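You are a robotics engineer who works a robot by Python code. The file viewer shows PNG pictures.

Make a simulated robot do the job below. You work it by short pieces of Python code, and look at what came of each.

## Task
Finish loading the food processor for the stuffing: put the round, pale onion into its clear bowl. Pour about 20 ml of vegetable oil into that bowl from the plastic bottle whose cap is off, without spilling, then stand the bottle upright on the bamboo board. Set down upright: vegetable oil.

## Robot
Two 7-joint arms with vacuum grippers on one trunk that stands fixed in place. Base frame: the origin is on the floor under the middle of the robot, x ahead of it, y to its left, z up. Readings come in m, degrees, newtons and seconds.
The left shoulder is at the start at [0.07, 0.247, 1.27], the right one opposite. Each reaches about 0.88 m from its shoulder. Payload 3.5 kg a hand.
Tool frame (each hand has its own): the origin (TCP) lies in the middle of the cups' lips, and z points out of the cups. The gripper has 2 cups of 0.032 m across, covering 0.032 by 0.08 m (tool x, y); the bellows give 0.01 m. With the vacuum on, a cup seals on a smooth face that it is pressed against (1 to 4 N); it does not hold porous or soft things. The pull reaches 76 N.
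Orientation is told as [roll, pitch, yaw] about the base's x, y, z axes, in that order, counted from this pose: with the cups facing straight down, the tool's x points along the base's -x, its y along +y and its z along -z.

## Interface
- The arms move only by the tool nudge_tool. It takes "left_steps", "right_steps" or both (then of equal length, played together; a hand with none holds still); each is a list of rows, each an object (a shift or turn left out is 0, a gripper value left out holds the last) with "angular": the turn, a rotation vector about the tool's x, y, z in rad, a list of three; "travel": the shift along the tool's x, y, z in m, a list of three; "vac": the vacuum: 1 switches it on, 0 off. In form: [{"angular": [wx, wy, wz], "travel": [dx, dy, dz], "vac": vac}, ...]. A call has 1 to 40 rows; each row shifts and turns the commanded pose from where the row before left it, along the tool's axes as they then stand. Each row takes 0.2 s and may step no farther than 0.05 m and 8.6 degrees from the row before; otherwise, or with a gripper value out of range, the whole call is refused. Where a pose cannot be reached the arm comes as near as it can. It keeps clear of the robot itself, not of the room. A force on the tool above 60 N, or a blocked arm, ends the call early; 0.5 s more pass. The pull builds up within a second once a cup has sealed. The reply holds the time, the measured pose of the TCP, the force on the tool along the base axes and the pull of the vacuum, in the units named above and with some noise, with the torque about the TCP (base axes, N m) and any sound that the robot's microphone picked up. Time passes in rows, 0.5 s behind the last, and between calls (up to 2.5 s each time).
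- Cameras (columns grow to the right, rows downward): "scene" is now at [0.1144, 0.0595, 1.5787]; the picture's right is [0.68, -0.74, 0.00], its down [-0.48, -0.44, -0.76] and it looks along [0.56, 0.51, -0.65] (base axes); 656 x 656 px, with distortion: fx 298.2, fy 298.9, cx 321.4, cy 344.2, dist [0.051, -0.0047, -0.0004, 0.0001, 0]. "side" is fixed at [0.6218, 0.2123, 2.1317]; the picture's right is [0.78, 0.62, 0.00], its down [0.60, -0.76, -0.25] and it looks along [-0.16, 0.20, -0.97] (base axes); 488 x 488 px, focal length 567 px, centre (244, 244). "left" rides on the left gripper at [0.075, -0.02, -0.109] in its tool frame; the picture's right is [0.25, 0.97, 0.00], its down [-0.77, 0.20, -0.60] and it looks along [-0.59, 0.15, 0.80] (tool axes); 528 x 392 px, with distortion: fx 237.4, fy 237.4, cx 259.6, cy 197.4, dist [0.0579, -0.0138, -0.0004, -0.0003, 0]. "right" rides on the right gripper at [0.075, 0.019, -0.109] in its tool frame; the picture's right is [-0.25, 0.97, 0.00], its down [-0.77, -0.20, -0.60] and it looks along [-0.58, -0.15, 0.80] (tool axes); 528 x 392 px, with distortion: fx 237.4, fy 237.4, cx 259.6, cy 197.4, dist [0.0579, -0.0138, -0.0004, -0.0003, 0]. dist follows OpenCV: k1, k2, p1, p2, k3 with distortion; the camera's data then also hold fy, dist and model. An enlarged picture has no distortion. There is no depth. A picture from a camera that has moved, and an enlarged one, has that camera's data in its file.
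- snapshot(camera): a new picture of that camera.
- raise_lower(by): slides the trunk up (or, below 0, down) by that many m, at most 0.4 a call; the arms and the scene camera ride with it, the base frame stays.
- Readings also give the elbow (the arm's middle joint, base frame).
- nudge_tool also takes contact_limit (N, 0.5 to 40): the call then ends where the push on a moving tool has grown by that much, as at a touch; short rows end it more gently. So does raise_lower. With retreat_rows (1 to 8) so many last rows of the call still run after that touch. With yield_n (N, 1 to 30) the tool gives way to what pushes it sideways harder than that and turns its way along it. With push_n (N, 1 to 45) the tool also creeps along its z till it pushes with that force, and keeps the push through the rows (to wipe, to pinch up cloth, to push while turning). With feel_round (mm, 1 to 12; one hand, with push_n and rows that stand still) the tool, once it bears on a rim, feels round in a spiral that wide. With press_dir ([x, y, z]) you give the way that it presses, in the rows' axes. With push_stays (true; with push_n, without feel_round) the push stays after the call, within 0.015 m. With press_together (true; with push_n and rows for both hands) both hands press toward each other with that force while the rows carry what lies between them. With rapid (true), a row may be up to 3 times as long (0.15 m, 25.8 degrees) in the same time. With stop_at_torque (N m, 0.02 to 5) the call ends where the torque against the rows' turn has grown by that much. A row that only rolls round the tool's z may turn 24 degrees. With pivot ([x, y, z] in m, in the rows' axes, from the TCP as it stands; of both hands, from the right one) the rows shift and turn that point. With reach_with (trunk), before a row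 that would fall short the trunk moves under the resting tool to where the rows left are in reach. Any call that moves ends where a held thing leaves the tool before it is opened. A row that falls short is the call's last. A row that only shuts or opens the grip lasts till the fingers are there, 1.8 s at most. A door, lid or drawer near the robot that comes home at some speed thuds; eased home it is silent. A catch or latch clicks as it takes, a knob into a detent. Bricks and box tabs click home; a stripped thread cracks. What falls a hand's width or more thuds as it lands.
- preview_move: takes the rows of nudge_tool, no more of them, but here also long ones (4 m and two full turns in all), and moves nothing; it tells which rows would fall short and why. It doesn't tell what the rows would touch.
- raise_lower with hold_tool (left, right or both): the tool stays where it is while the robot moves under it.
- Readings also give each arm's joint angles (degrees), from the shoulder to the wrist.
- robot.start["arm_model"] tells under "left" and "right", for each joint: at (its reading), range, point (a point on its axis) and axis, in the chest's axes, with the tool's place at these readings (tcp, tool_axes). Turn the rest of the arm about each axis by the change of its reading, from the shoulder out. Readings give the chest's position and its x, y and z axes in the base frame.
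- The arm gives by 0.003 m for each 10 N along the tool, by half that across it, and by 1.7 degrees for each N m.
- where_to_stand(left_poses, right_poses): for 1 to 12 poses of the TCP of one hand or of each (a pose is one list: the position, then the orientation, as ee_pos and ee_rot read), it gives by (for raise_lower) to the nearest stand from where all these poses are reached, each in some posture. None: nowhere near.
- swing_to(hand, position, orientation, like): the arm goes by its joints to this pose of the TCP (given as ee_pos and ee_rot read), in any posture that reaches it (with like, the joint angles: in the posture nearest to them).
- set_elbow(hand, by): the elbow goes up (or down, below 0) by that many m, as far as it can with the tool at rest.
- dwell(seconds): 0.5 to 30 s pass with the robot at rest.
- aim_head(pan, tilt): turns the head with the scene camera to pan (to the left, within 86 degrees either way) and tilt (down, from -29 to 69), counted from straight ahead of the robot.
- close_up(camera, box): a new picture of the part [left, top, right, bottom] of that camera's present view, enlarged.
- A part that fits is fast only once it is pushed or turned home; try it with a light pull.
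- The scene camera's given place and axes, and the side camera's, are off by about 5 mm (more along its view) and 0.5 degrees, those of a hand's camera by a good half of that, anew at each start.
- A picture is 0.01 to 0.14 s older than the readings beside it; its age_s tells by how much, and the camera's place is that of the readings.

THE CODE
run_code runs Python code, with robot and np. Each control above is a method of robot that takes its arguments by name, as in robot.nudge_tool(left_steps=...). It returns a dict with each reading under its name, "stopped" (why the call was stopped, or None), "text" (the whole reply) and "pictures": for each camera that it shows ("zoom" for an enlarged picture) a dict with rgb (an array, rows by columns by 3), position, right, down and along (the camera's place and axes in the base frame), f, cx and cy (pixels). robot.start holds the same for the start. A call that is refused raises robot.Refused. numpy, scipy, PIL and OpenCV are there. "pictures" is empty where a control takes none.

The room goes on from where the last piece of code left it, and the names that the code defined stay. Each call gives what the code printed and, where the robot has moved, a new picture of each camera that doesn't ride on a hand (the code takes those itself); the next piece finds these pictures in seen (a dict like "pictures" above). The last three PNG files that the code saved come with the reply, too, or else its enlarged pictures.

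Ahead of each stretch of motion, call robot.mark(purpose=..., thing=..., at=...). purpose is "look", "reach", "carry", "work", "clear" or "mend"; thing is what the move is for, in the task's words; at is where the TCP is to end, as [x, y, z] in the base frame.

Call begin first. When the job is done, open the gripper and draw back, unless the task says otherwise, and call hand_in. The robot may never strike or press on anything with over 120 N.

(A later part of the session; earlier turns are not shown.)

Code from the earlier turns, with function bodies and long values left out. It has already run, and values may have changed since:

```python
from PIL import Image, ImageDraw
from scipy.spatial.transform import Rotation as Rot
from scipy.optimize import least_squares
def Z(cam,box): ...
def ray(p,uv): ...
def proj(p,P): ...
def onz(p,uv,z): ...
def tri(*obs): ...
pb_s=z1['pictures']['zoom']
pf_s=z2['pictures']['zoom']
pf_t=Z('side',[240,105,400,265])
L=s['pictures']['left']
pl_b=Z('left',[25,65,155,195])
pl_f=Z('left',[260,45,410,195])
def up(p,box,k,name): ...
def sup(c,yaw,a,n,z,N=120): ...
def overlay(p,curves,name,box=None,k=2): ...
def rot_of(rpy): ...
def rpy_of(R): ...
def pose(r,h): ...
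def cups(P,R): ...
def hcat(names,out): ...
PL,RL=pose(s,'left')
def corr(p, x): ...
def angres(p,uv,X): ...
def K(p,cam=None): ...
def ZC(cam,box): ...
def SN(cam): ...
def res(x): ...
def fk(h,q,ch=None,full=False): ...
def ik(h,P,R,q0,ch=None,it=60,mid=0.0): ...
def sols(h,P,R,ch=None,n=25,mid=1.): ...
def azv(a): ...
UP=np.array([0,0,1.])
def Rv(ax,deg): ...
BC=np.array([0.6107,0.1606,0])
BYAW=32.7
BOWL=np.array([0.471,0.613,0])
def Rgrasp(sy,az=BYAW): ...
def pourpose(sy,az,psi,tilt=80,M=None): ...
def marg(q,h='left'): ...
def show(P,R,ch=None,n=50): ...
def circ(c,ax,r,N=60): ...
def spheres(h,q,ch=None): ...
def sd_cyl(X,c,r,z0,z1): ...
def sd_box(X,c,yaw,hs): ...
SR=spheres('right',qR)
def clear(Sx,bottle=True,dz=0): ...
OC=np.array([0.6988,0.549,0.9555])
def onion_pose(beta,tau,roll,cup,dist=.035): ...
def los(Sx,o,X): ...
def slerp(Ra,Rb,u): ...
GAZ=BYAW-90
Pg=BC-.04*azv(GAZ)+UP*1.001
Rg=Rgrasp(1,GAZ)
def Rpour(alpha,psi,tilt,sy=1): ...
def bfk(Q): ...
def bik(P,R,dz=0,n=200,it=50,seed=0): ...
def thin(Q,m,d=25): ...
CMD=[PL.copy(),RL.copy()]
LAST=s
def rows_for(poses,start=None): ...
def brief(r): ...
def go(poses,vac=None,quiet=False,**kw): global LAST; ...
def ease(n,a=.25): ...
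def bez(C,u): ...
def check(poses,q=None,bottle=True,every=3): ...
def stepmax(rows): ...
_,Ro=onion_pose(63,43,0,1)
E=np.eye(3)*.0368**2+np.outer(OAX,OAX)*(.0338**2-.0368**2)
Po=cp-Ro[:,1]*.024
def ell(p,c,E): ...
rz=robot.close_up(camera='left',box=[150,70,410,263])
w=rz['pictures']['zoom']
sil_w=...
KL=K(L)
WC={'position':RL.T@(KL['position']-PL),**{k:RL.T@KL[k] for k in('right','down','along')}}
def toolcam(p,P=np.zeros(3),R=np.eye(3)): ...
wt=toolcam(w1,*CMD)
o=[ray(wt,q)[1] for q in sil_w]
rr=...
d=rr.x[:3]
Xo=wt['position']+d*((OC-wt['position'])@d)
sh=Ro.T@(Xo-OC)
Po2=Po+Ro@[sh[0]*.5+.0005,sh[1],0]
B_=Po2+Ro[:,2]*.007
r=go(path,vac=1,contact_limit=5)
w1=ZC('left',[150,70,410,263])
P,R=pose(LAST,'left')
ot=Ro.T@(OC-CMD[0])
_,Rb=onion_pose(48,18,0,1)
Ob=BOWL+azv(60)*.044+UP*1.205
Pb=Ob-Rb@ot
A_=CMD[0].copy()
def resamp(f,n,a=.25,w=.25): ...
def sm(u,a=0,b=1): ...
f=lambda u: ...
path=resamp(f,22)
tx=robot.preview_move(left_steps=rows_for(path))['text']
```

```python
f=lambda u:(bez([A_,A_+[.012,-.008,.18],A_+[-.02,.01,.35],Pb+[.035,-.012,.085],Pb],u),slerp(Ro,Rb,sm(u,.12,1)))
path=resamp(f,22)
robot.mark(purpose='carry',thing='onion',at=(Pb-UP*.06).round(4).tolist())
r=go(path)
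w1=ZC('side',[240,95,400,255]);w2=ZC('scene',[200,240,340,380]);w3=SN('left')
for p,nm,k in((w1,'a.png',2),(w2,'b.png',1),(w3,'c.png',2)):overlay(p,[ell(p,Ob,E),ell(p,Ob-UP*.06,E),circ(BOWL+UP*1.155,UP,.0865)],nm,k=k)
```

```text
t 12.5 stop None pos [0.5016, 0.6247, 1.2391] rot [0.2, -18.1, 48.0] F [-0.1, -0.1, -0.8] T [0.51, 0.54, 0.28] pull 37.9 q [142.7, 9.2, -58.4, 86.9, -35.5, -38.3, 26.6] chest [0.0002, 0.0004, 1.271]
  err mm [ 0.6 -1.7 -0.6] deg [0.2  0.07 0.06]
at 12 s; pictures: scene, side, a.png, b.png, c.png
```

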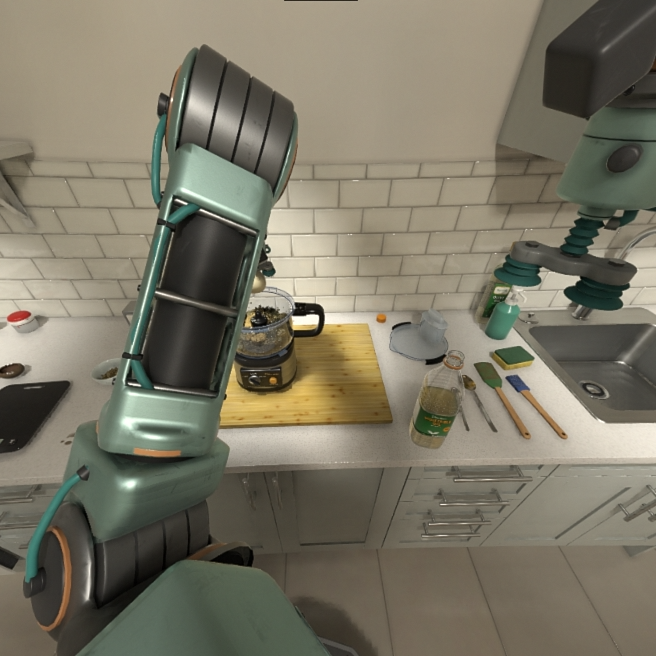

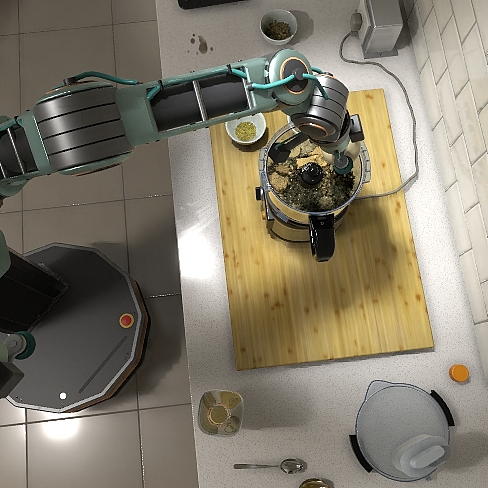

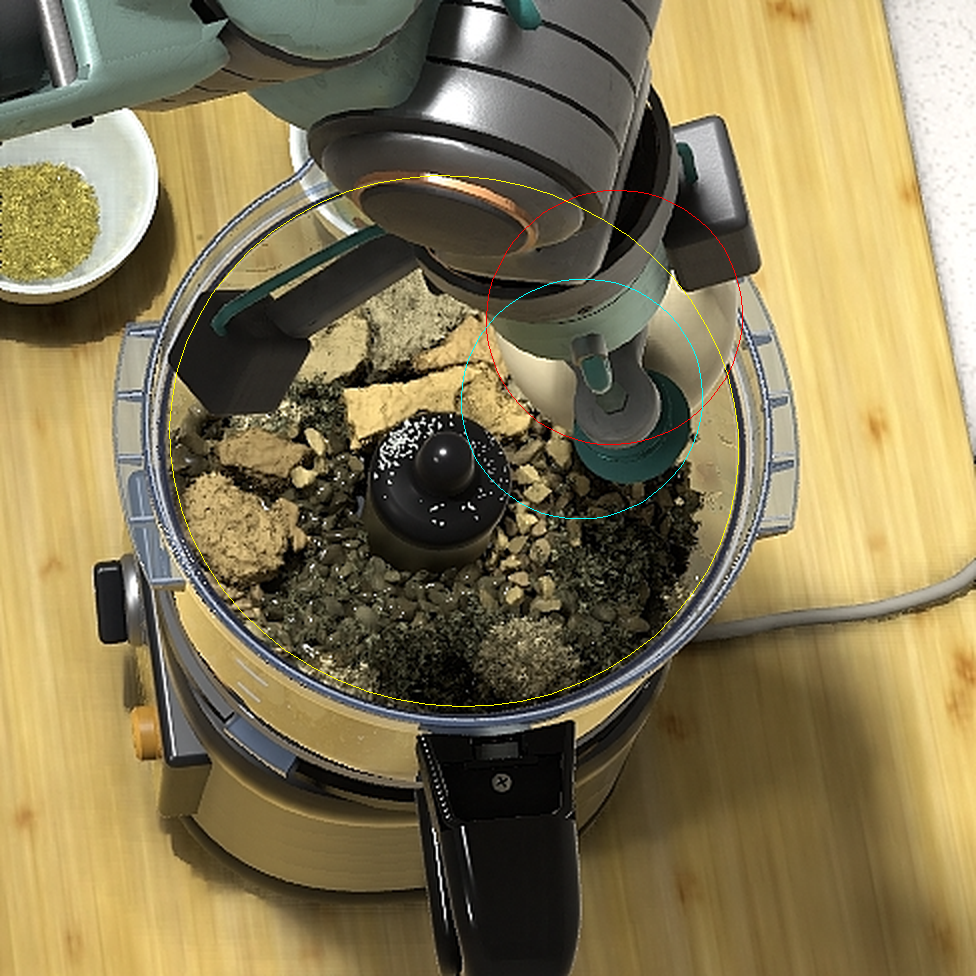

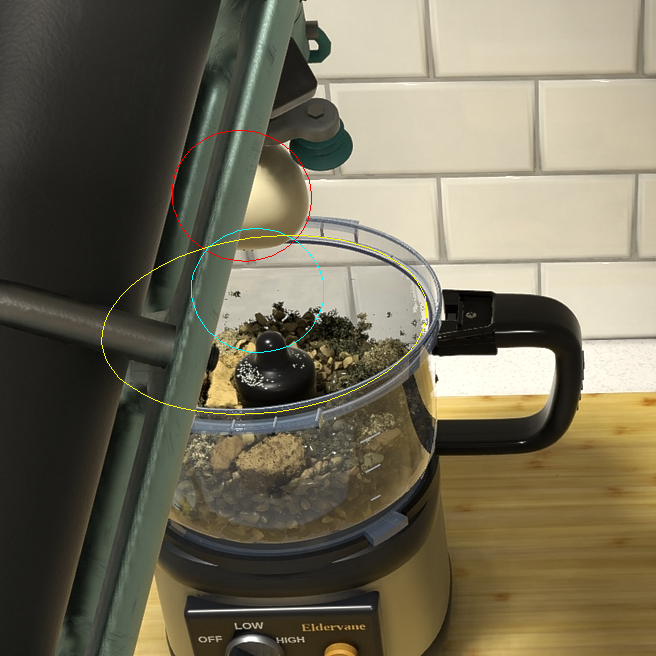

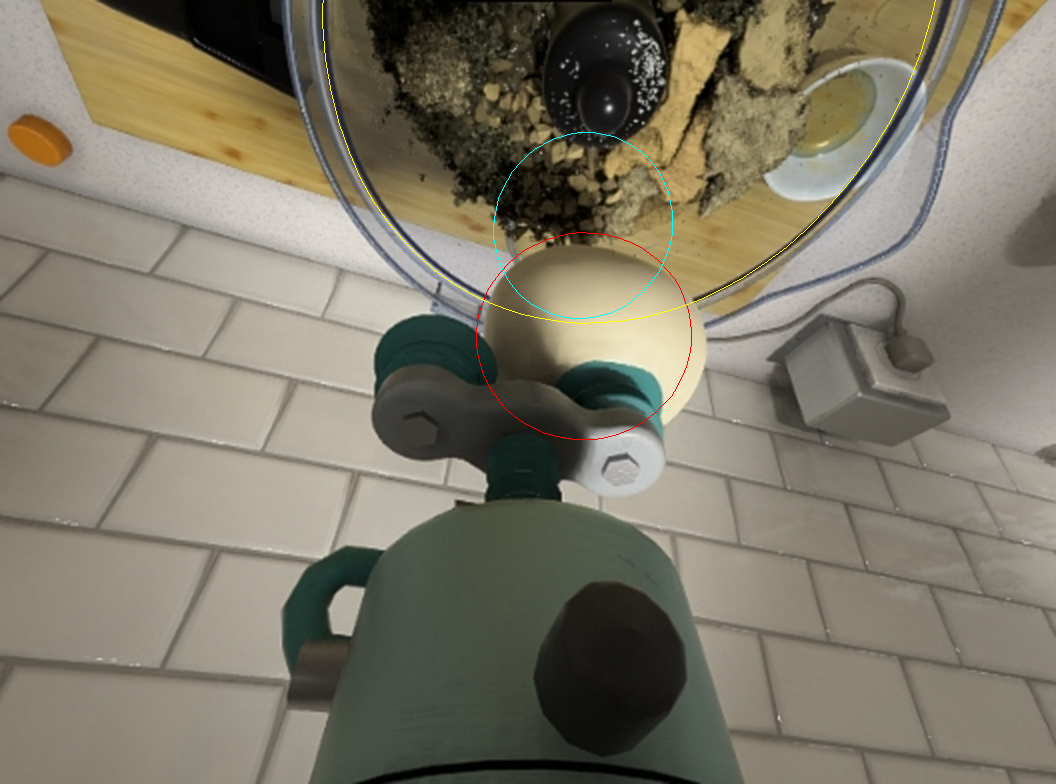

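```python
A_=CMD[0].copy()
path=[(A_+azv(50)*.003*min(1,d/.04)-UP*d,Rb) for d in np.r_[np.arange(.005,.056,.005),np.arange(.058,.095,.003)]]
r=go(path,contact_limit=3);print('down',A_[2]-r['left_ee_pos'][2])
w1=ZC('side',[240,95,400,255]);w2=ZC('scene',[200,240,340,380]);w3=SN('left');Image.fromarray(w3['rgb']).save('c.png');Image.fromarray(w2['rgb']).save('b.png')
```

```text
t 16.4 stop stopped in row 17 (left hand): the force on the tool changed by as much as was asked; the commanded pose now lies on the row's line, as far along as the tool got pos [0.5034, 0.6288, 1.1698] rot [0.2, -18.1, 48.0] F [0.5, -1.0, -0.9] T [0.51, 0.53, 0.27] pull 37.6 q [137.0, 11.0, -55.9, 90.3, -33.0, -29.7, 25.0] chest [0.0002, 0.0004, 1.2709]
  err mm [ 0.5  0.1 24.1] deg [0.2  0.07 0.06]
down 0.06989262726546408
at 17 s; pictures: scene, side, c.png, b.png
```

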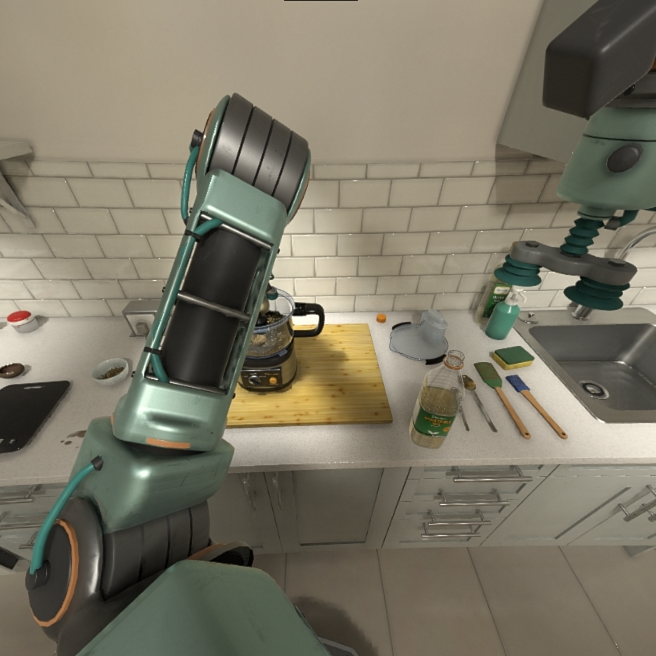

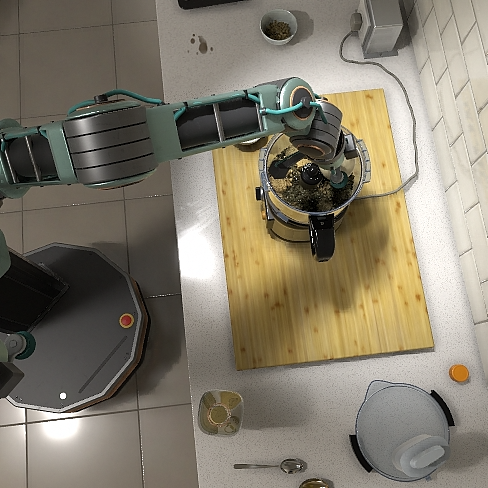

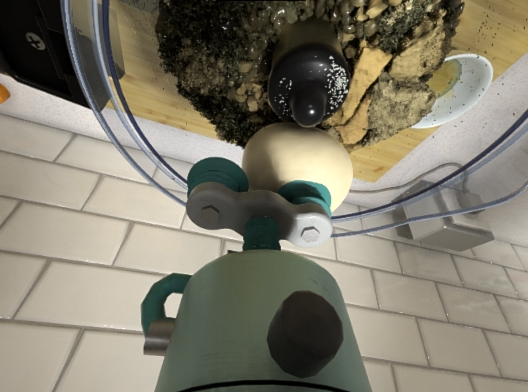

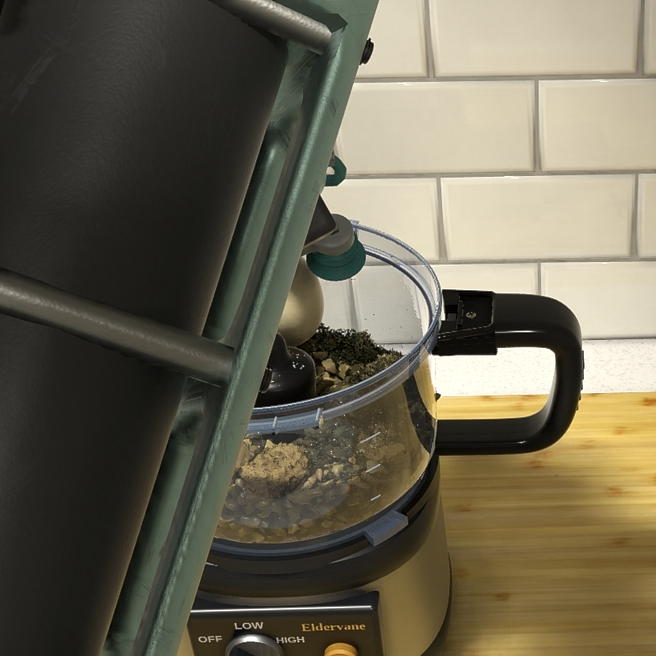

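```python
CMD[:]=[np.array([0.5029,0.6287,1.1703]),Rb.copy()]
print('knob',tri((K(pf_s),(222,497)),(K(pf_t),(55,270)),(K(pl_f),(183,24))))
print('pulse',tri((K(pf_s),(299,496)),(K(pf_t),(68,336)),(K(pl_f),(130,64))))
print('panel top right',tri((K(pf_s),(330,437)),(K(pf_t),(84,351)),(K(pl_f),(111,97))))
print('panel top left',tri((K(pf_s),(166,441)),(K(pl_f),(237,20))))
print('base edge',[ (onz(K(pf_t),q,.925)-BOWL).round(3) for q in[(100,385),(130,408),(180,418),(210,414)]],[(onz(K(pf_s),q,.925)-BOWL).round(3) for q in[(396,450),(380,500),(330,530),(260,542)]])
def clear(Sx,bottle=True,dz=0):
    X=Sx[:,:3];r=Sx[:,3];o={}
    o['proc']=np.minimum(sd_cyl(X,BOWL,.095,.92,1.165),sd_cyl(X,BOWL,.105,1.14,1.165))
    o['handle']=sd_box(X,BOWL+azv(-46)*.14+UP*1.11,-46,np.array([.045,.021,.05]))
    o['panel']=sd_box(X,BOWL+azv(-136)*.09+UP*.98,-46,np.array([.055,.02,.035]))
    if bottle is not False:
        b=BC if bottle is True else bottle
        o['bottle']=np.minimum(sd_cyl(X,b,.042,.9+b[2],1.12+b[2]),sd_cyl(X,b,.025,.9+b[2],1.182+b[2]))
    o['counter']=sd_box(X,azv(45)*.80+UP*.45,45,np.array([.323,2,.453]))
    o['board']=sd_box(X,azv(45)*.79+azv(135)*.07+UP*.91,45,np.array([.21,.315,.013]))
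    o['right']=(np.linalg.norm(X[:,None]-SR[None,:,:3]-UP*dz,axis=2)-SR[:,3]).min(1)
    return {k:round(float((v-r).min()),3) for k,v in o.items()}
cv=[sup(BC,np.radians(BYAW),.0395,3.4,z) for z in (0.908,0.96,1.04,1.06,1.085)]+[sup(BC,0,0.0152,2,1.1815)]
overlay(K(pb_s),cv,'a.png',(140,60,500,640),2);overlay(K(pl_b),cv+cups(Pg,Rg),'b.png',(90,40,430,290),3)
Ppg=Pg-Rg[:,2]*.018
Q,m=bik(Ppg,Rg,0,500)
for i in sorted(thin(Q,m,15),key=lambda i:Q[i,2]):print(Q[i].round(0),sorted(clear(spheres('left',Q[i])).items(),key=lambda x:x[1])[:4])
```

```text
knob (array([0.3884, 0.5563, 0.989 ]), [0.0005, 0.0009, 0.0011])
pulse (array([0.4254, 0.5251, 0.9839]), [0.0009, 0.0011, 0.0014])
panel top right (array([0.4464, 0.5121, 1.0299]), [0.0013, 0.0021, 0.0025])
panel top left (array([0.3737, 0.5855, 1.031 ]), [0.0011, 0.0011])
base edge [array([-0.015, -0.088,  0.925]), array([ 0.013, -0.088,  0.925]), array([ 0.046, -0.072,  0.925]), array([ 0.061, -0.056,  0.925])] [array([ 0.065, -0.059,  0.925]), array([ 0.023, -0.087,  0.925]), array([-0.02 , -0.082,  0.925]), array([-0.06 , -0.055,  0.925])]
[  91.   40.   17.   90.  -72.   -7. -179.] [('bottle', 0.013), ('panel', 0.018), ('board', 0.026), ('proc', 0.029)]
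[ 84.  50.  37.  93. -56. -15. 173.] [('bottle', 0.013), ('panel', 0.022), ('board', 0.026), ('proc', 0.027)]
[ 77.  55.  52.  95. -44. -19. 168.] [('bottle', 0.013), ('panel', 0.025), ('board', 0.026), ('proc', 0.033)]
[ 68.  58.  67.  96. -35. -22. 163.] [('bottle', 0.013), ('board', 0.026), ('panel', 0.028), ('proc', 0.043)]
[ 58.  60.  83.  97. -25. -24. 159.] [('bottle', 0.013), ('board', 0.026), ('panel', 0.03), ('counter', 0.046)]
[ 46.  60. 101.  97. -14. -25. 153.] [('bottle', 0.013), ('board', 0.026), ('panel', 0.032), ('counter', 0.046)]
[ 35.  58. 118.  98.  -3. -26. 148.] [('bottle', 0.013), ('board', 0.026), ('panel', 0.033), ('counter', 0.046)]
[ 27.  54. 133.  97.   8. -26. 143.] [('bottle', 0.013), ('board', 0.026), ('panel', 0.034), ('counter', 0.046)]
at 17 s; pictures: a.png, b.png
```

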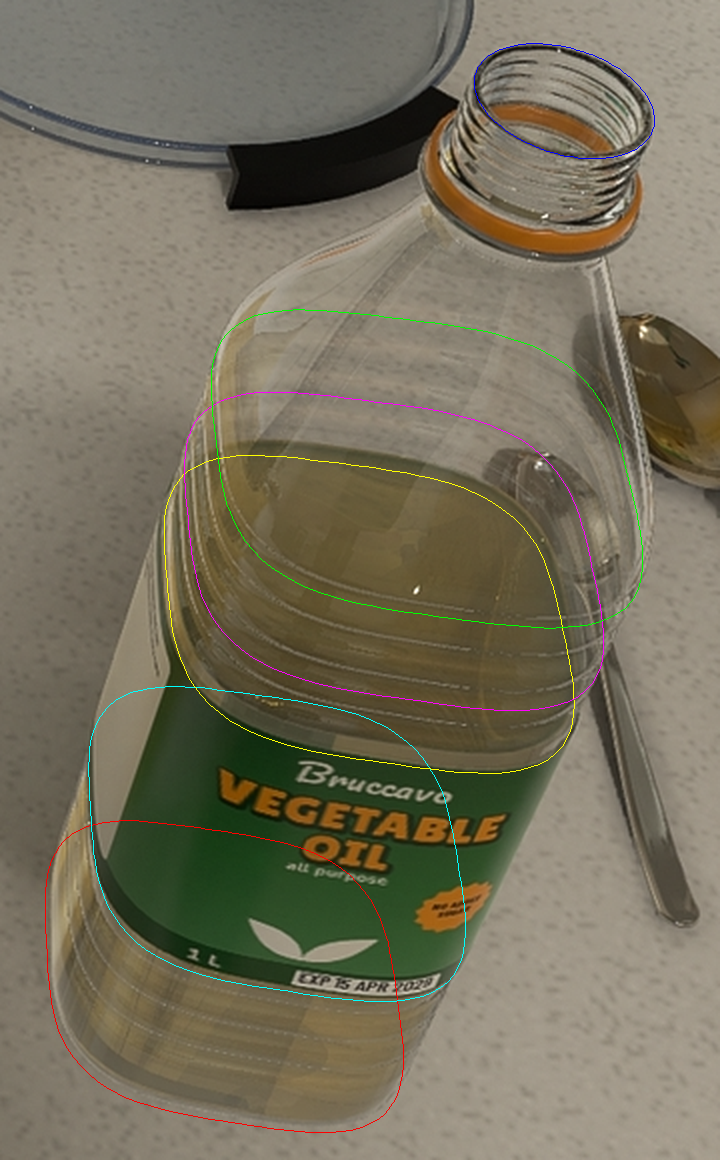

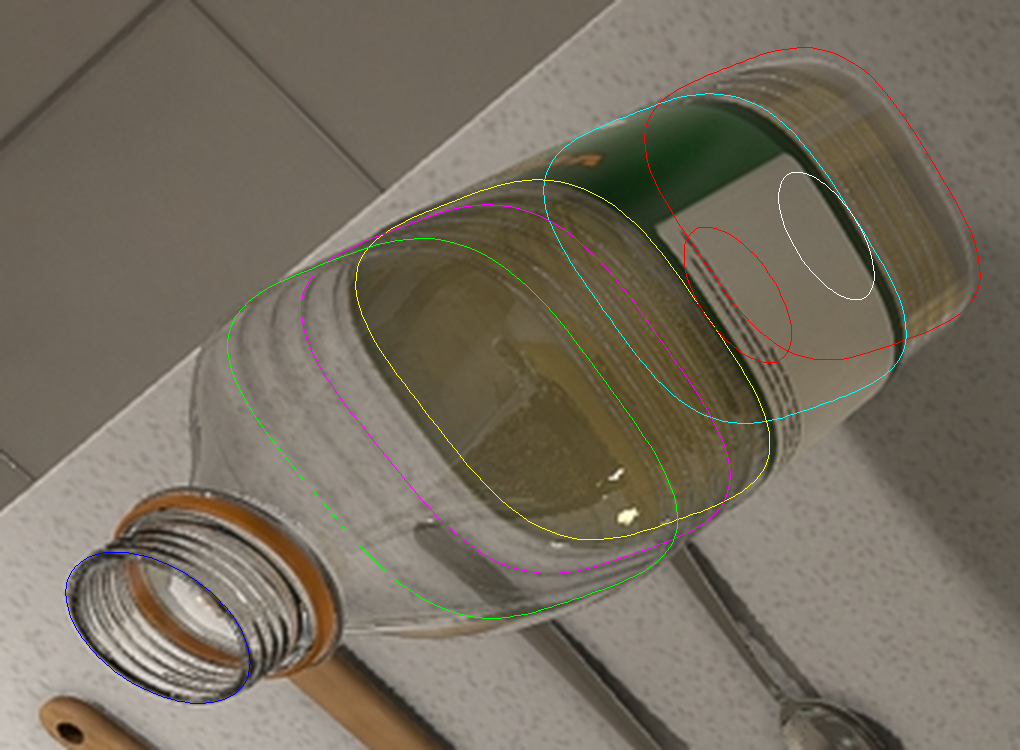

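```python
BC=np.array([0.612,0.1606,0]);Pg=BC-.04*azv(GAZ)+UP*1.0025;Ppg=Pg-Rg[:,2]*.018
q0=ik('left',*CMD,LAST['left_joint angles'])[0]
Rot_tot=Rot.from_matrix(Rg@Rb.T).as_rotvec();print(np.degrees(np.linalg.norm(Rot_tot)),Rot_tot/np.linalg.norm(Rot_tot))
q3=ik('left',Ppg,Rg,[62,59,77,97,-29,-23,160])[0]
q1=ik('left',CMD[0]+[0,-.01,.16],Rb,q0)[0]
q2=ik('left',Ppg+[-.05,.03,.14],Rg,q3+[20,0,-10,0,0,0,0])[0]
print(q0.round(),q1.round(),q2.round(),q3.round())
def orth(R):U_,_,V_=np.linalg.svd(R);return U_@V_
def fq(u):
    P,R=fk('left',bez([q0,q1,q2,q3],u));return P,orth(R)
path=resamp(fq,32,.2,.3);path[-1]=(Ppg,Rg)
print(stepmax(rows_for(path)));check(path,every=2)
for u in np.linspace(0,1,11):
    q=bez([q0,q1,q2,q3],u);print(q.round(),fq(u)[1][:,2].round(2),sorted(clear(spheres('left',q)).items(),key=lambda x:x[1])[:2])
print(robot.preview_move(left_steps=rows_for(path))['text'])
```

```text
178.090900025628 [ 0.5366 -0.4607 -0.707 ]
[137.  11. -56.  90. -33. -30.  25.] [150.   9. -58.  78. -37. -52.  30.] [ 89.  77.  65. 118. -19. -18. 167.] [ 62.  59.  77.  96. -28. -23. 161.]
(np.float64(0.03350509811221221), np.float64(8.530785328418379))
0 [0.504 0.628 1.174] [137.  11. -56.  90. -33. -30.  25.] 0.0 [('proc', 0.005), ('handle', 0.048), ('right', 0.172)]
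2 [0.511 0.617 1.18 ] [139.  12. -54.  88. -34. -34.  29.] 0.0 [('proc', 0.011), ('handle', 0.041), ('right', 0.174)]
4 [0.519 0.591 1.153] [138.  15. -49.  88. -34. -36.  36.] 0.0 [('proc', -0.018), ('handle', 0.007), ('panel', 0.153)]
6 [0.527 0.55  1.106] [136.  18. -42.  88. -34. -37.  45.] 0.0 [('proc', -0.053), ('handle', -0.027), ('panel', 0.099)]
8 [0.53  0.503 1.059] [133.  22. -34.  90. -33. -37.  54.] 0.0 [('proc', -0.039), ('handle', -0.027), ('panel', 0.054)]
10 [0.529 0.453 1.019] [129.  26. -26.  91. -33. -37.  64.] 0.0 [('proc', -0.024), ('handle', -0.021), ('panel', 0.06)]
12 [0.526 0.4   0.988] [125.  30. -18.  92. -33. -36.  74.] 0.0 [('proc', -0.031), ('handle', -0.017), ('panel', 0.057)]
14 [0.522 0.347 0.967] [121.  33. -10.  94. -34. -34.  84.] 0.0 [('proc', -0.033), ('handle', 0.006), ('board', 0.037)]
16 [0.518 0.296 0.957] [116.  37.  -2.  96. -34. -33.  96.] 0.0 [('proc', -0.012), ('board', 0.022), ('handle', 0.03)]
18 [0.517 0.25  0.959] [111.  40.   7.  97. -36. -31. 108.] 0.0 [('proc', 0.009), ('board', 0.019), ('counter', 0.037)]
20 [0.52  0.215 0.972] [106.  43.  15.  99. -38. -28. 120.] 0.0 [('proc', 0.02), ('board', 0.035), ('counter', 0.043)]
22 [0.528 0.193 0.992] [102.  47.  22. 100. -40. -26. 134.] 0.0 [('proc', 0.025), ('bottle', 0.033), ('panel', 0.045)]
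24 [0.542 0.188 1.015] [ 98.  50.  28. 101. -43. -22. 148.] 0.0 [('bottle', 0.023), ('proc', 0.025), ('panel', 0.043)]
26 [0.559 0.199 1.033] [ 94.  53.  34. 101. -46. -20. 161.] 0.0 [('bottle', 0.019), ('proc', 0.025), ('panel', 0.036)]
28 [0.574 0.211 1.028] [ 89.  54.  38.  98. -49. -17. 170.] 0.0 [('bottle', 0.018), ('proc', 0.025), ('panel', 0.026)]
30 [0.58  0.21  1.006] [ 82.  53.  44.  94. -50. -18. 171.] 0.0 [('bottle', 0.014), ('panel', 0.024), ('proc', 0.029)]
31 [0.581 0.209 1.002] [ 81.  53.  44.  94. -50. -18. 171.] 0.0 [('bottle', 0.013), ('panel', 0.024), ('board', 0.027)]
[137.  11. -56.  90. -33. -30.  25.] [ 0.21  0.23 -0.95] [('proc', 0.002), ('handle', 0.047)]
[139.  13. -53.  88. -34. -35.  30.] [ 0.2   0.16 -0.97] [('proc', 0.006), ('handle', 0.034)]
[137.  17. -44.  88. -33. -37.  42.] [ 0.16 -0.02 -0.99] [('proc', -0.052), ('handle', -0.017)]
[132.  24. -30.  90. -32. -37.  58.] [ 0.12 -0.27 -0.95] [('proc', -0.035), ('handle', -0.027)]
[124.  32. -13.  93. -31. -36.  77.] [ 0.09 -0.54 -0.83] [('proc', -0.028), ('handle', -0.008)]
[114.  41.   5.  97. -29. -33.  97.] [ 0.1  -0.76 -0.64] [('proc', -0.001), ('board', 0.019)]
[104.  49.  25. 100. -27. -30. 117.] [ 0.18 -0.89 -0.41] [('proc', 0.019), ('board', 0.038)]
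[ 92.  56.  43. 102. -26. -27. 135.] [ 0.3  -0.93 -0.23] [('proc', 0.025), ('bottle', 0.027)]
[ 81.  61.  58. 103. -26. -24. 150.] [ 0.42 -0.9  -0.1 ] [('bottle', 0.019), ('proc', 0.03)]
[ 71.  62.  70. 101. -26. -23. 159.] [ 0.5  -0.86 -0.03] [('bottle', 0.018), ('panel', 0.035)]
[ 62.  59.  77.  96. -28. -23. 161.] [ 0.54 -0.84 -0.  ] [('bottle', 0.013), ('board', 0.027)]
every row is in reach
at 19 s; pictures: scene, side
```

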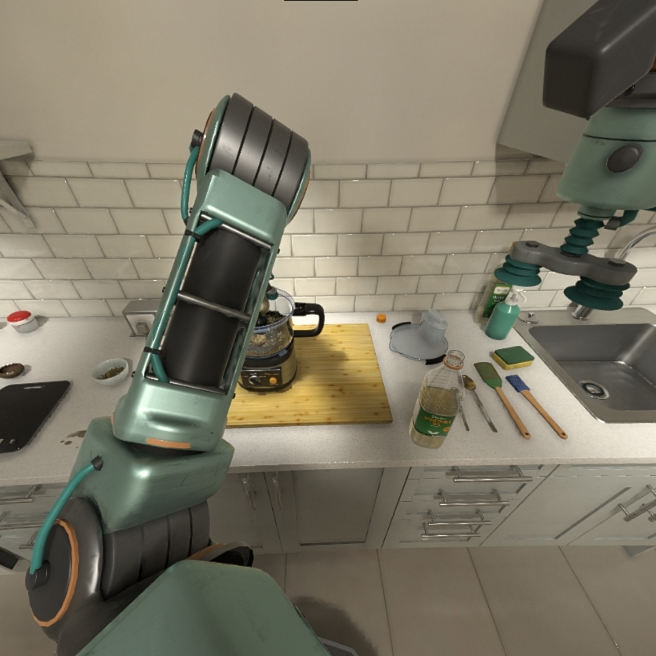

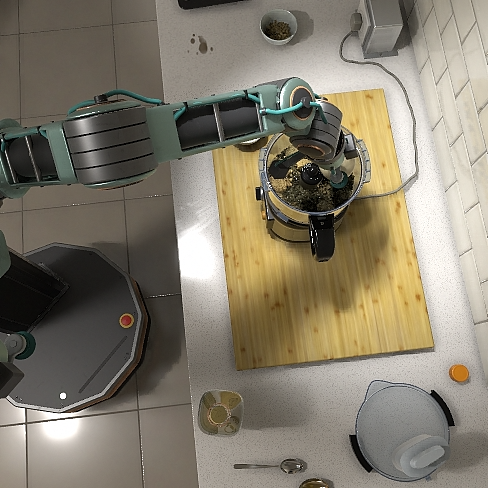

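```python
A_=CMD[0].copy()
dR0=Rb@orth(fk('left',q0)[1]).T
def f(u):
    w=sm(u,.0,.97)*.6+.4*np.clip((u-.06)/.91,0,1)
    R=orth(fk('left',q0+(q3-q0)*w)[1])
    return bez([A_,A_+[-.01,-.015,.15],[.56,.42,1.32],[.50,.16,1.13],Ppg],u),R
path=resamp(f,33,.15,.3);path[-1]=(Ppg,Rg)
print(stepmax(rows_for(path)));check(path,every=2)
print(robot.preview_move(left_steps=rows_for(path+[(Pg+Rg[:,2]*.01,Rg)]))['text'])
```

```text
(np.float64(0.02706709172115741), np.float64(7.365186820347054))
0 [0.503 0.628 1.175] [137.  11. -56.  90. -33. -30.  25.] 0.0 [('proc', 0.006), ('handle', 0.049), ('right', 0.171)]
2 [0.502 0.62  1.206] [141.  10. -56.  89. -34. -35.  27.] 0.0 [('proc', 0.037), ('handle', 0.064), ('right', 0.163)]
4 [0.504 0.599 1.238] [146.  14. -52.  83. -37. -49.  36.] 0.0 [('proc', 0.067), ('handle', 0.085), ('right', 0.181)]
6 [0.509 0.568 1.258] [150.  21. -43.  78. -37. -63.  51.] 0.0 [('proc', 0.086), ('handle', 0.1), ('right', 0.211)]
8 [0.514 0.534 1.267] [153.  27. -32.  75. -33. -73.  64.] 0.0 [('proc', 0.095), ('handle', 0.105), ('right', 0.241)]
10 [0.518 0.499 1.267] [155.  34. -22.  75. -28. -79.  77.] 0.0 [('proc', 0.096), ('handle', 0.105), ('panel', 0.249)]
12 [0.521 0.464 1.262] [155.  40. -12.  78. -22. -80.  88.] 0.0 [('handle', 0.098), ('proc', 0.099), ('panel', 0.25)]
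14 [0.524 0.429 1.253] [155.  46.  -4.  82. -16. -78. 100.] 0.0 [('handle', 0.09), ('proc', 0.093), ('panel', 0.248)]
16 [0.527 0.394 1.239] [153.  52.   3.  87. -12. -73. 111.] 0.0 [('proc', 0.075), ('handle', 0.085), ('bottle', 0.225)]
18 [0.529 0.358 1.222] [150.  59.  10.  93.  -9. -66. 122.] 0.0 [('proc', 0.072), ('handle', 0.083), ('bottle', 0.19)]
20 [0.531 0.323 1.2  ] [144.  64.  17.  99.  -9. -56. 132.] 0.0 [('proc', 0.057), ('handle', 0.068), ('bottle', 0.153)]
22 [0.534 0.289 1.173] [134.  67.  24. 104. -13. -46. 142.] 0.0 [('proc', 0.024), ('handle', 0.045), ('bottle', 0.113)]
24 [0.537 0.256 1.141] [122.  67.  30. 108. -21. -35. 151.] 0.0 [('proc', 0.003), ('handle', 0.045), ('bottle', 0.077)]
26 [0.544 0.226 1.102] [108.  64.  34. 109. -32. -25. 158.] 0.0 [('proc', 0.018), ('bottle', 0.049), ('handle', 0.065)]
28 [0.557 0.206 1.054] [ 93.  58.  39. 105. -42. -17. 165.] 0.0 [('bottle', 0.026), ('proc', 0.03), ('panel', 0.044)]
30 [0.572 0.205 1.017] [ 84.  54.  43.  98. -49. -16. 170.] 0.0 [('bottle', 0.015), ('proc', 0.031), ('panel', 0.033)]
32 [0.581 0.209 1.002] [ 81.  53.  44.  94. -50. -18. 171.] 0.0 [('bottle', 0.013), ('panel', 0.024), ('board', 0.027)]
every row is in reach
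at 22 s; pictures: scene, side
```

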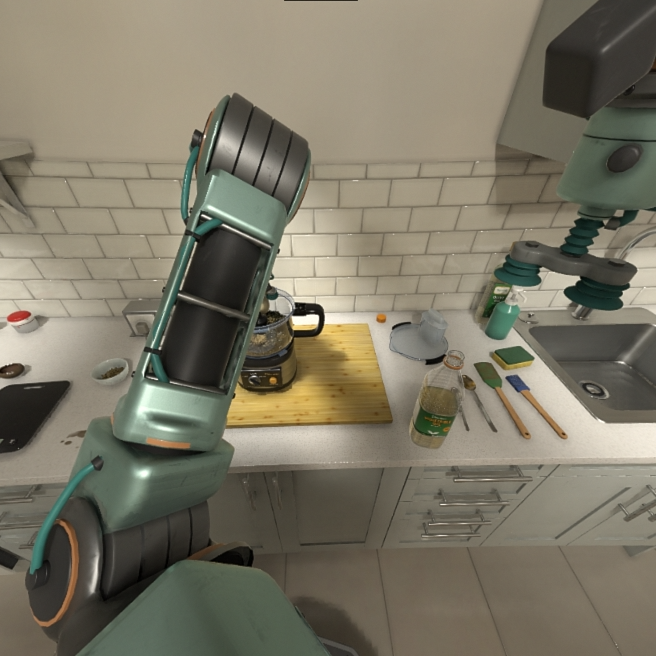

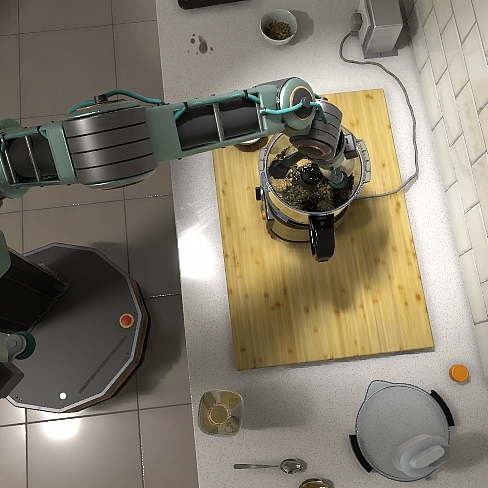

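```python
def worst(poses,qs=None,bottle=False,every=2):
    q=np.array(LAST['left_joint angles']) if qs is None else qs
    for i,(P,R) in enumerate(poses):
        q,e=ik('left',P,R,q)
        if i%every and i!=len(poses)-1:continue
        Q,m=bik(P,R,0,120,35);ks=[k for k in thin(Q,m,12) if np.abs(Q[k,:6]-q[:6]).max()<45]
        c=[min(v for kk,v in clear(spheres('left',Q[k]),bottle).items() if kk in('proc','handle','panel')) for k in ks]
        print(i,P.round(3),q.round(),round(e,3),sorted(clear(spheres('left',q),bottle).items(),key=lambda x:x[1])[:2],'worst proc',min(c) if c else None)
def f(u):
    w=sm(u,.0,.97)*.6+.4*np.clip((u-.06)/.91,0,1)
    R=orth(fk('left',q0+(q3-q0)*w)[1])
    return bez([A_,A_+[-.01,-.015,.16],[.52,.33,1.32],[.47,.11,1.13],Ppg],u),R
path=resamp(f,32,.15,.3);path[-1]=(Ppg,Rg)
print(stepmax(rows_for(path)));worst(path,bottle=True)
print(robot.preview_move(left_steps=rows_for(path+[(Pg+Rg[:,2]*.01,Rg)]))['text'])
```

```text
(np.float64(0.028980047183505928), np.float64(7.508810427155524))
0 [0.503 0.628 1.175] [137.  11. -56.  90. -33. -30.  25.] 0.0 [('proc', 0.006), ('handle', 0.049)] worst proc 0.006
2 [0.501 0.618 1.208] [141.  10. -56.  89. -34. -36.  27.] 0.0 [('proc', 0.039), ('handle', 0.065)] worst proc 0.039
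4 [0.501 0.589 1.242] [147.  13. -52.  85. -37. -49.  37.] 0.0 [('proc', 0.072), ('handle', 0.087)] worst proc 0.072
6 [0.501 0.548 1.263] [152.  18. -43.  82. -37. -62.  52.] 0.0 [('proc', 0.091), ('handle', 0.104)] worst proc 0.091
8 [0.501 0.505 1.271] [156.  24. -33.  82. -34. -71.  66.] 0.0 [('proc', 0.099), ('handle', 0.112)] worst proc 0.099
10 [0.502 0.462 1.271] [159.  30. -24.  84. -30. -75.  80.] 0.0 [('proc', 0.105), ('handle', 0.115)] worst proc 0.105
12 [0.502 0.421 1.265] [160.  36. -15.  88. -25. -74.  93.] 0.0 [('handle', 0.115), ('proc', 0.116)] worst proc 0.115
14 [0.503 0.38  1.254] [160.  43.  -8.  93. -21. -71. 106.] 0.0 [('proc', 0.102), ('handle', 0.116)] worst proc 0.102
16 [0.504 0.341 1.239] [158.  49.  -1.  99. -18. -64. 118.] 0.0 [('proc', 0.1), ('handle', 0.117)] worst proc 0.1
18 [0.505 0.303 1.219] [154.  55.   4. 105. -17. -55. 129.] 0.0 [('proc', 0.097), ('handle', 0.113)] worst proc 0.097
20 [0.508 0.267 1.195] [147.  60.  10. 110. -18. -44. 139.] 0.0 [('proc', 0.067), ('handle', 0.09)] worst proc 0.063
22 [0.512 0.234 1.164] [136.  62.  17. 114. -23. -33. 147.] 0.0 [('proc', 0.041), ('bottle', 0.078)] worst proc 0.029
24 [0.52  0.206 1.127] [121.  61.  23. 115. -31. -23. 154.] 0.0 [('proc', 0.038), ('bottle', 0.052)] worst proc 0.026
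26 [0.535 0.189 1.079] [104.  57.  30. 112. -42. -15. 160.] 0.0 [('bottle', 0.033), ('proc', 0.04)] worst proc 0.04
28 [0.559 0.193 1.031] [ 90.  53.  35. 103. -51. -13. 168.] 0.0 [('bottle', 0.016), ('proc', 0.032)] worst proc 0.032
30 [0.578 0.207 1.006] [ 82.  52.  42.  95. -51. -17. 171.] 0.0 [('bottle', 0.013), ('panel', 0.026)] worst proc 0.017
31 [0.581 0.209 1.002] [ 81.  53.  44.  94. -50. -17. 171.] 0.0 [('bottle', 0.013), ('panel', 0.023)] worst proc 0.015
every row is in reach
at 24 s; pictures: scene, side
```

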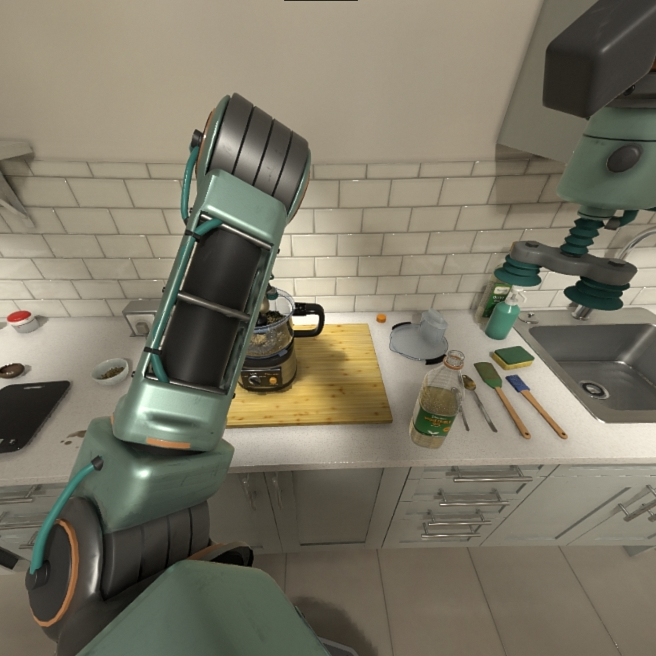

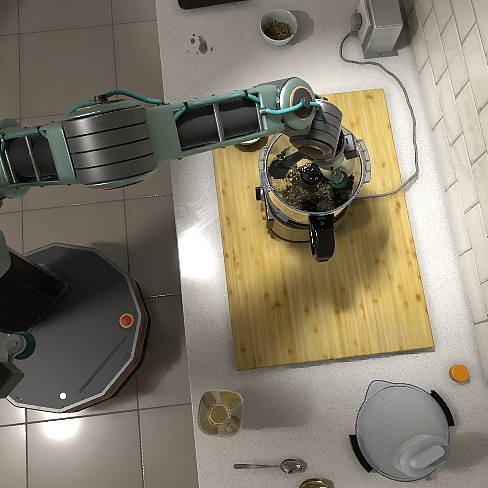

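```python
base_s=[ZC('scene',[400,350,480,430]) for _ in range(2)]
robot.mark(purpose='clear',thing='onion',at=CMD[0].round(4).tolist())
r=go([(CMD[0].copy(),Rb)]*2,vac=0)
assert r['left_pull']<3
robot.mark(purpose='reach',thing='vegetable oil bottle',at=Pg.round(4).tolist())
path=resamp(f,34,.18,.3);path[-1]=(Ppg,Rg)
r=go(path);print(r['text'][:520])
w1=SN('left');w2=ZC('side',[150,330,290,470]);w3=ZC('scene',[200,260,340,400])
cvb=lambda c:[sup(c,np.radians(BYAW),.0398,3.4,z) for z in (0.962,1.043)]+[sup(c,0,0.0152,2,1.1815)]
overlay(toolcam(w1,*CMD),cvb(BC)+cups(Pg,Rg),'a.png',k=2);overlay(w2,cvb(BC)+cups(*CMD),'b.png',k=2);Image.fromarray(w3['rgb']).save('c.png')
```

```text
t 27.9 stop None pos [0.5051, 0.6284, 1.1699] rot [0.0, -18.1, 48.0] F [-0.5, 0.4, 0.2] T [0.0, 0.01, 0.0] pull 0.1 q [137.0, 11.2, -55.8, 90.1, -33.1, -29.7, 25.0] chest [0.0005, 0.0001, 1.2709]
  err mm [ 2.2 -0.3 -0.4] deg [ 0.07 -0.07  0.  ]
t 35.3 stop None pos [0.5811, 0.21, 1.0033] rot [89.9, 0.2, -147.2] F [-0.4, 0.3, -0.2] T [0.03, 0.01, 0.04] pull 0.0 q [83.1, 51.2, 40.3, 93.5, -52.7, -16.4, 172.4] chest [-0.0, 0.0006, 1.2709]
  err mm [0.4 0.6 0.8] deg [ 0.19 -0.11  0.1 ]
time_s: 35.3
left_ee_pos: [0.5811, 0.21, 1.0033]
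left_ee_rot: [89.9, 0.2, -147.2]
left_contact_force: [-0.4, 0.3, -0.2]
left_wrist_torque: [0.03, 0.01, 0.04]
left_pull: 0.0
left_joint angles: [83.1, 51.2, 40.3, 93.5, -52.7, -16.4, 172.4]
left_elbow: [0.3022, 0.5105, 1.2184]
right_ee_pos: [0.3807, 0.0709, 1.4603]
right_ee_rot: [0.0, 0.0, 0.0]
right_contact_force: [-0.5, 0.0, 0.4]
right_wrist_torque: [0.01, -0.02, -0.02]
right_pull: 0.0
right_joint angles: [168.5, -8.8, 41.0, 73.6, -26.9, -92.2, 68.6]
right_elbow: [0
at 35 s; pictures: scene, side, a.png, b.png, c.png
```

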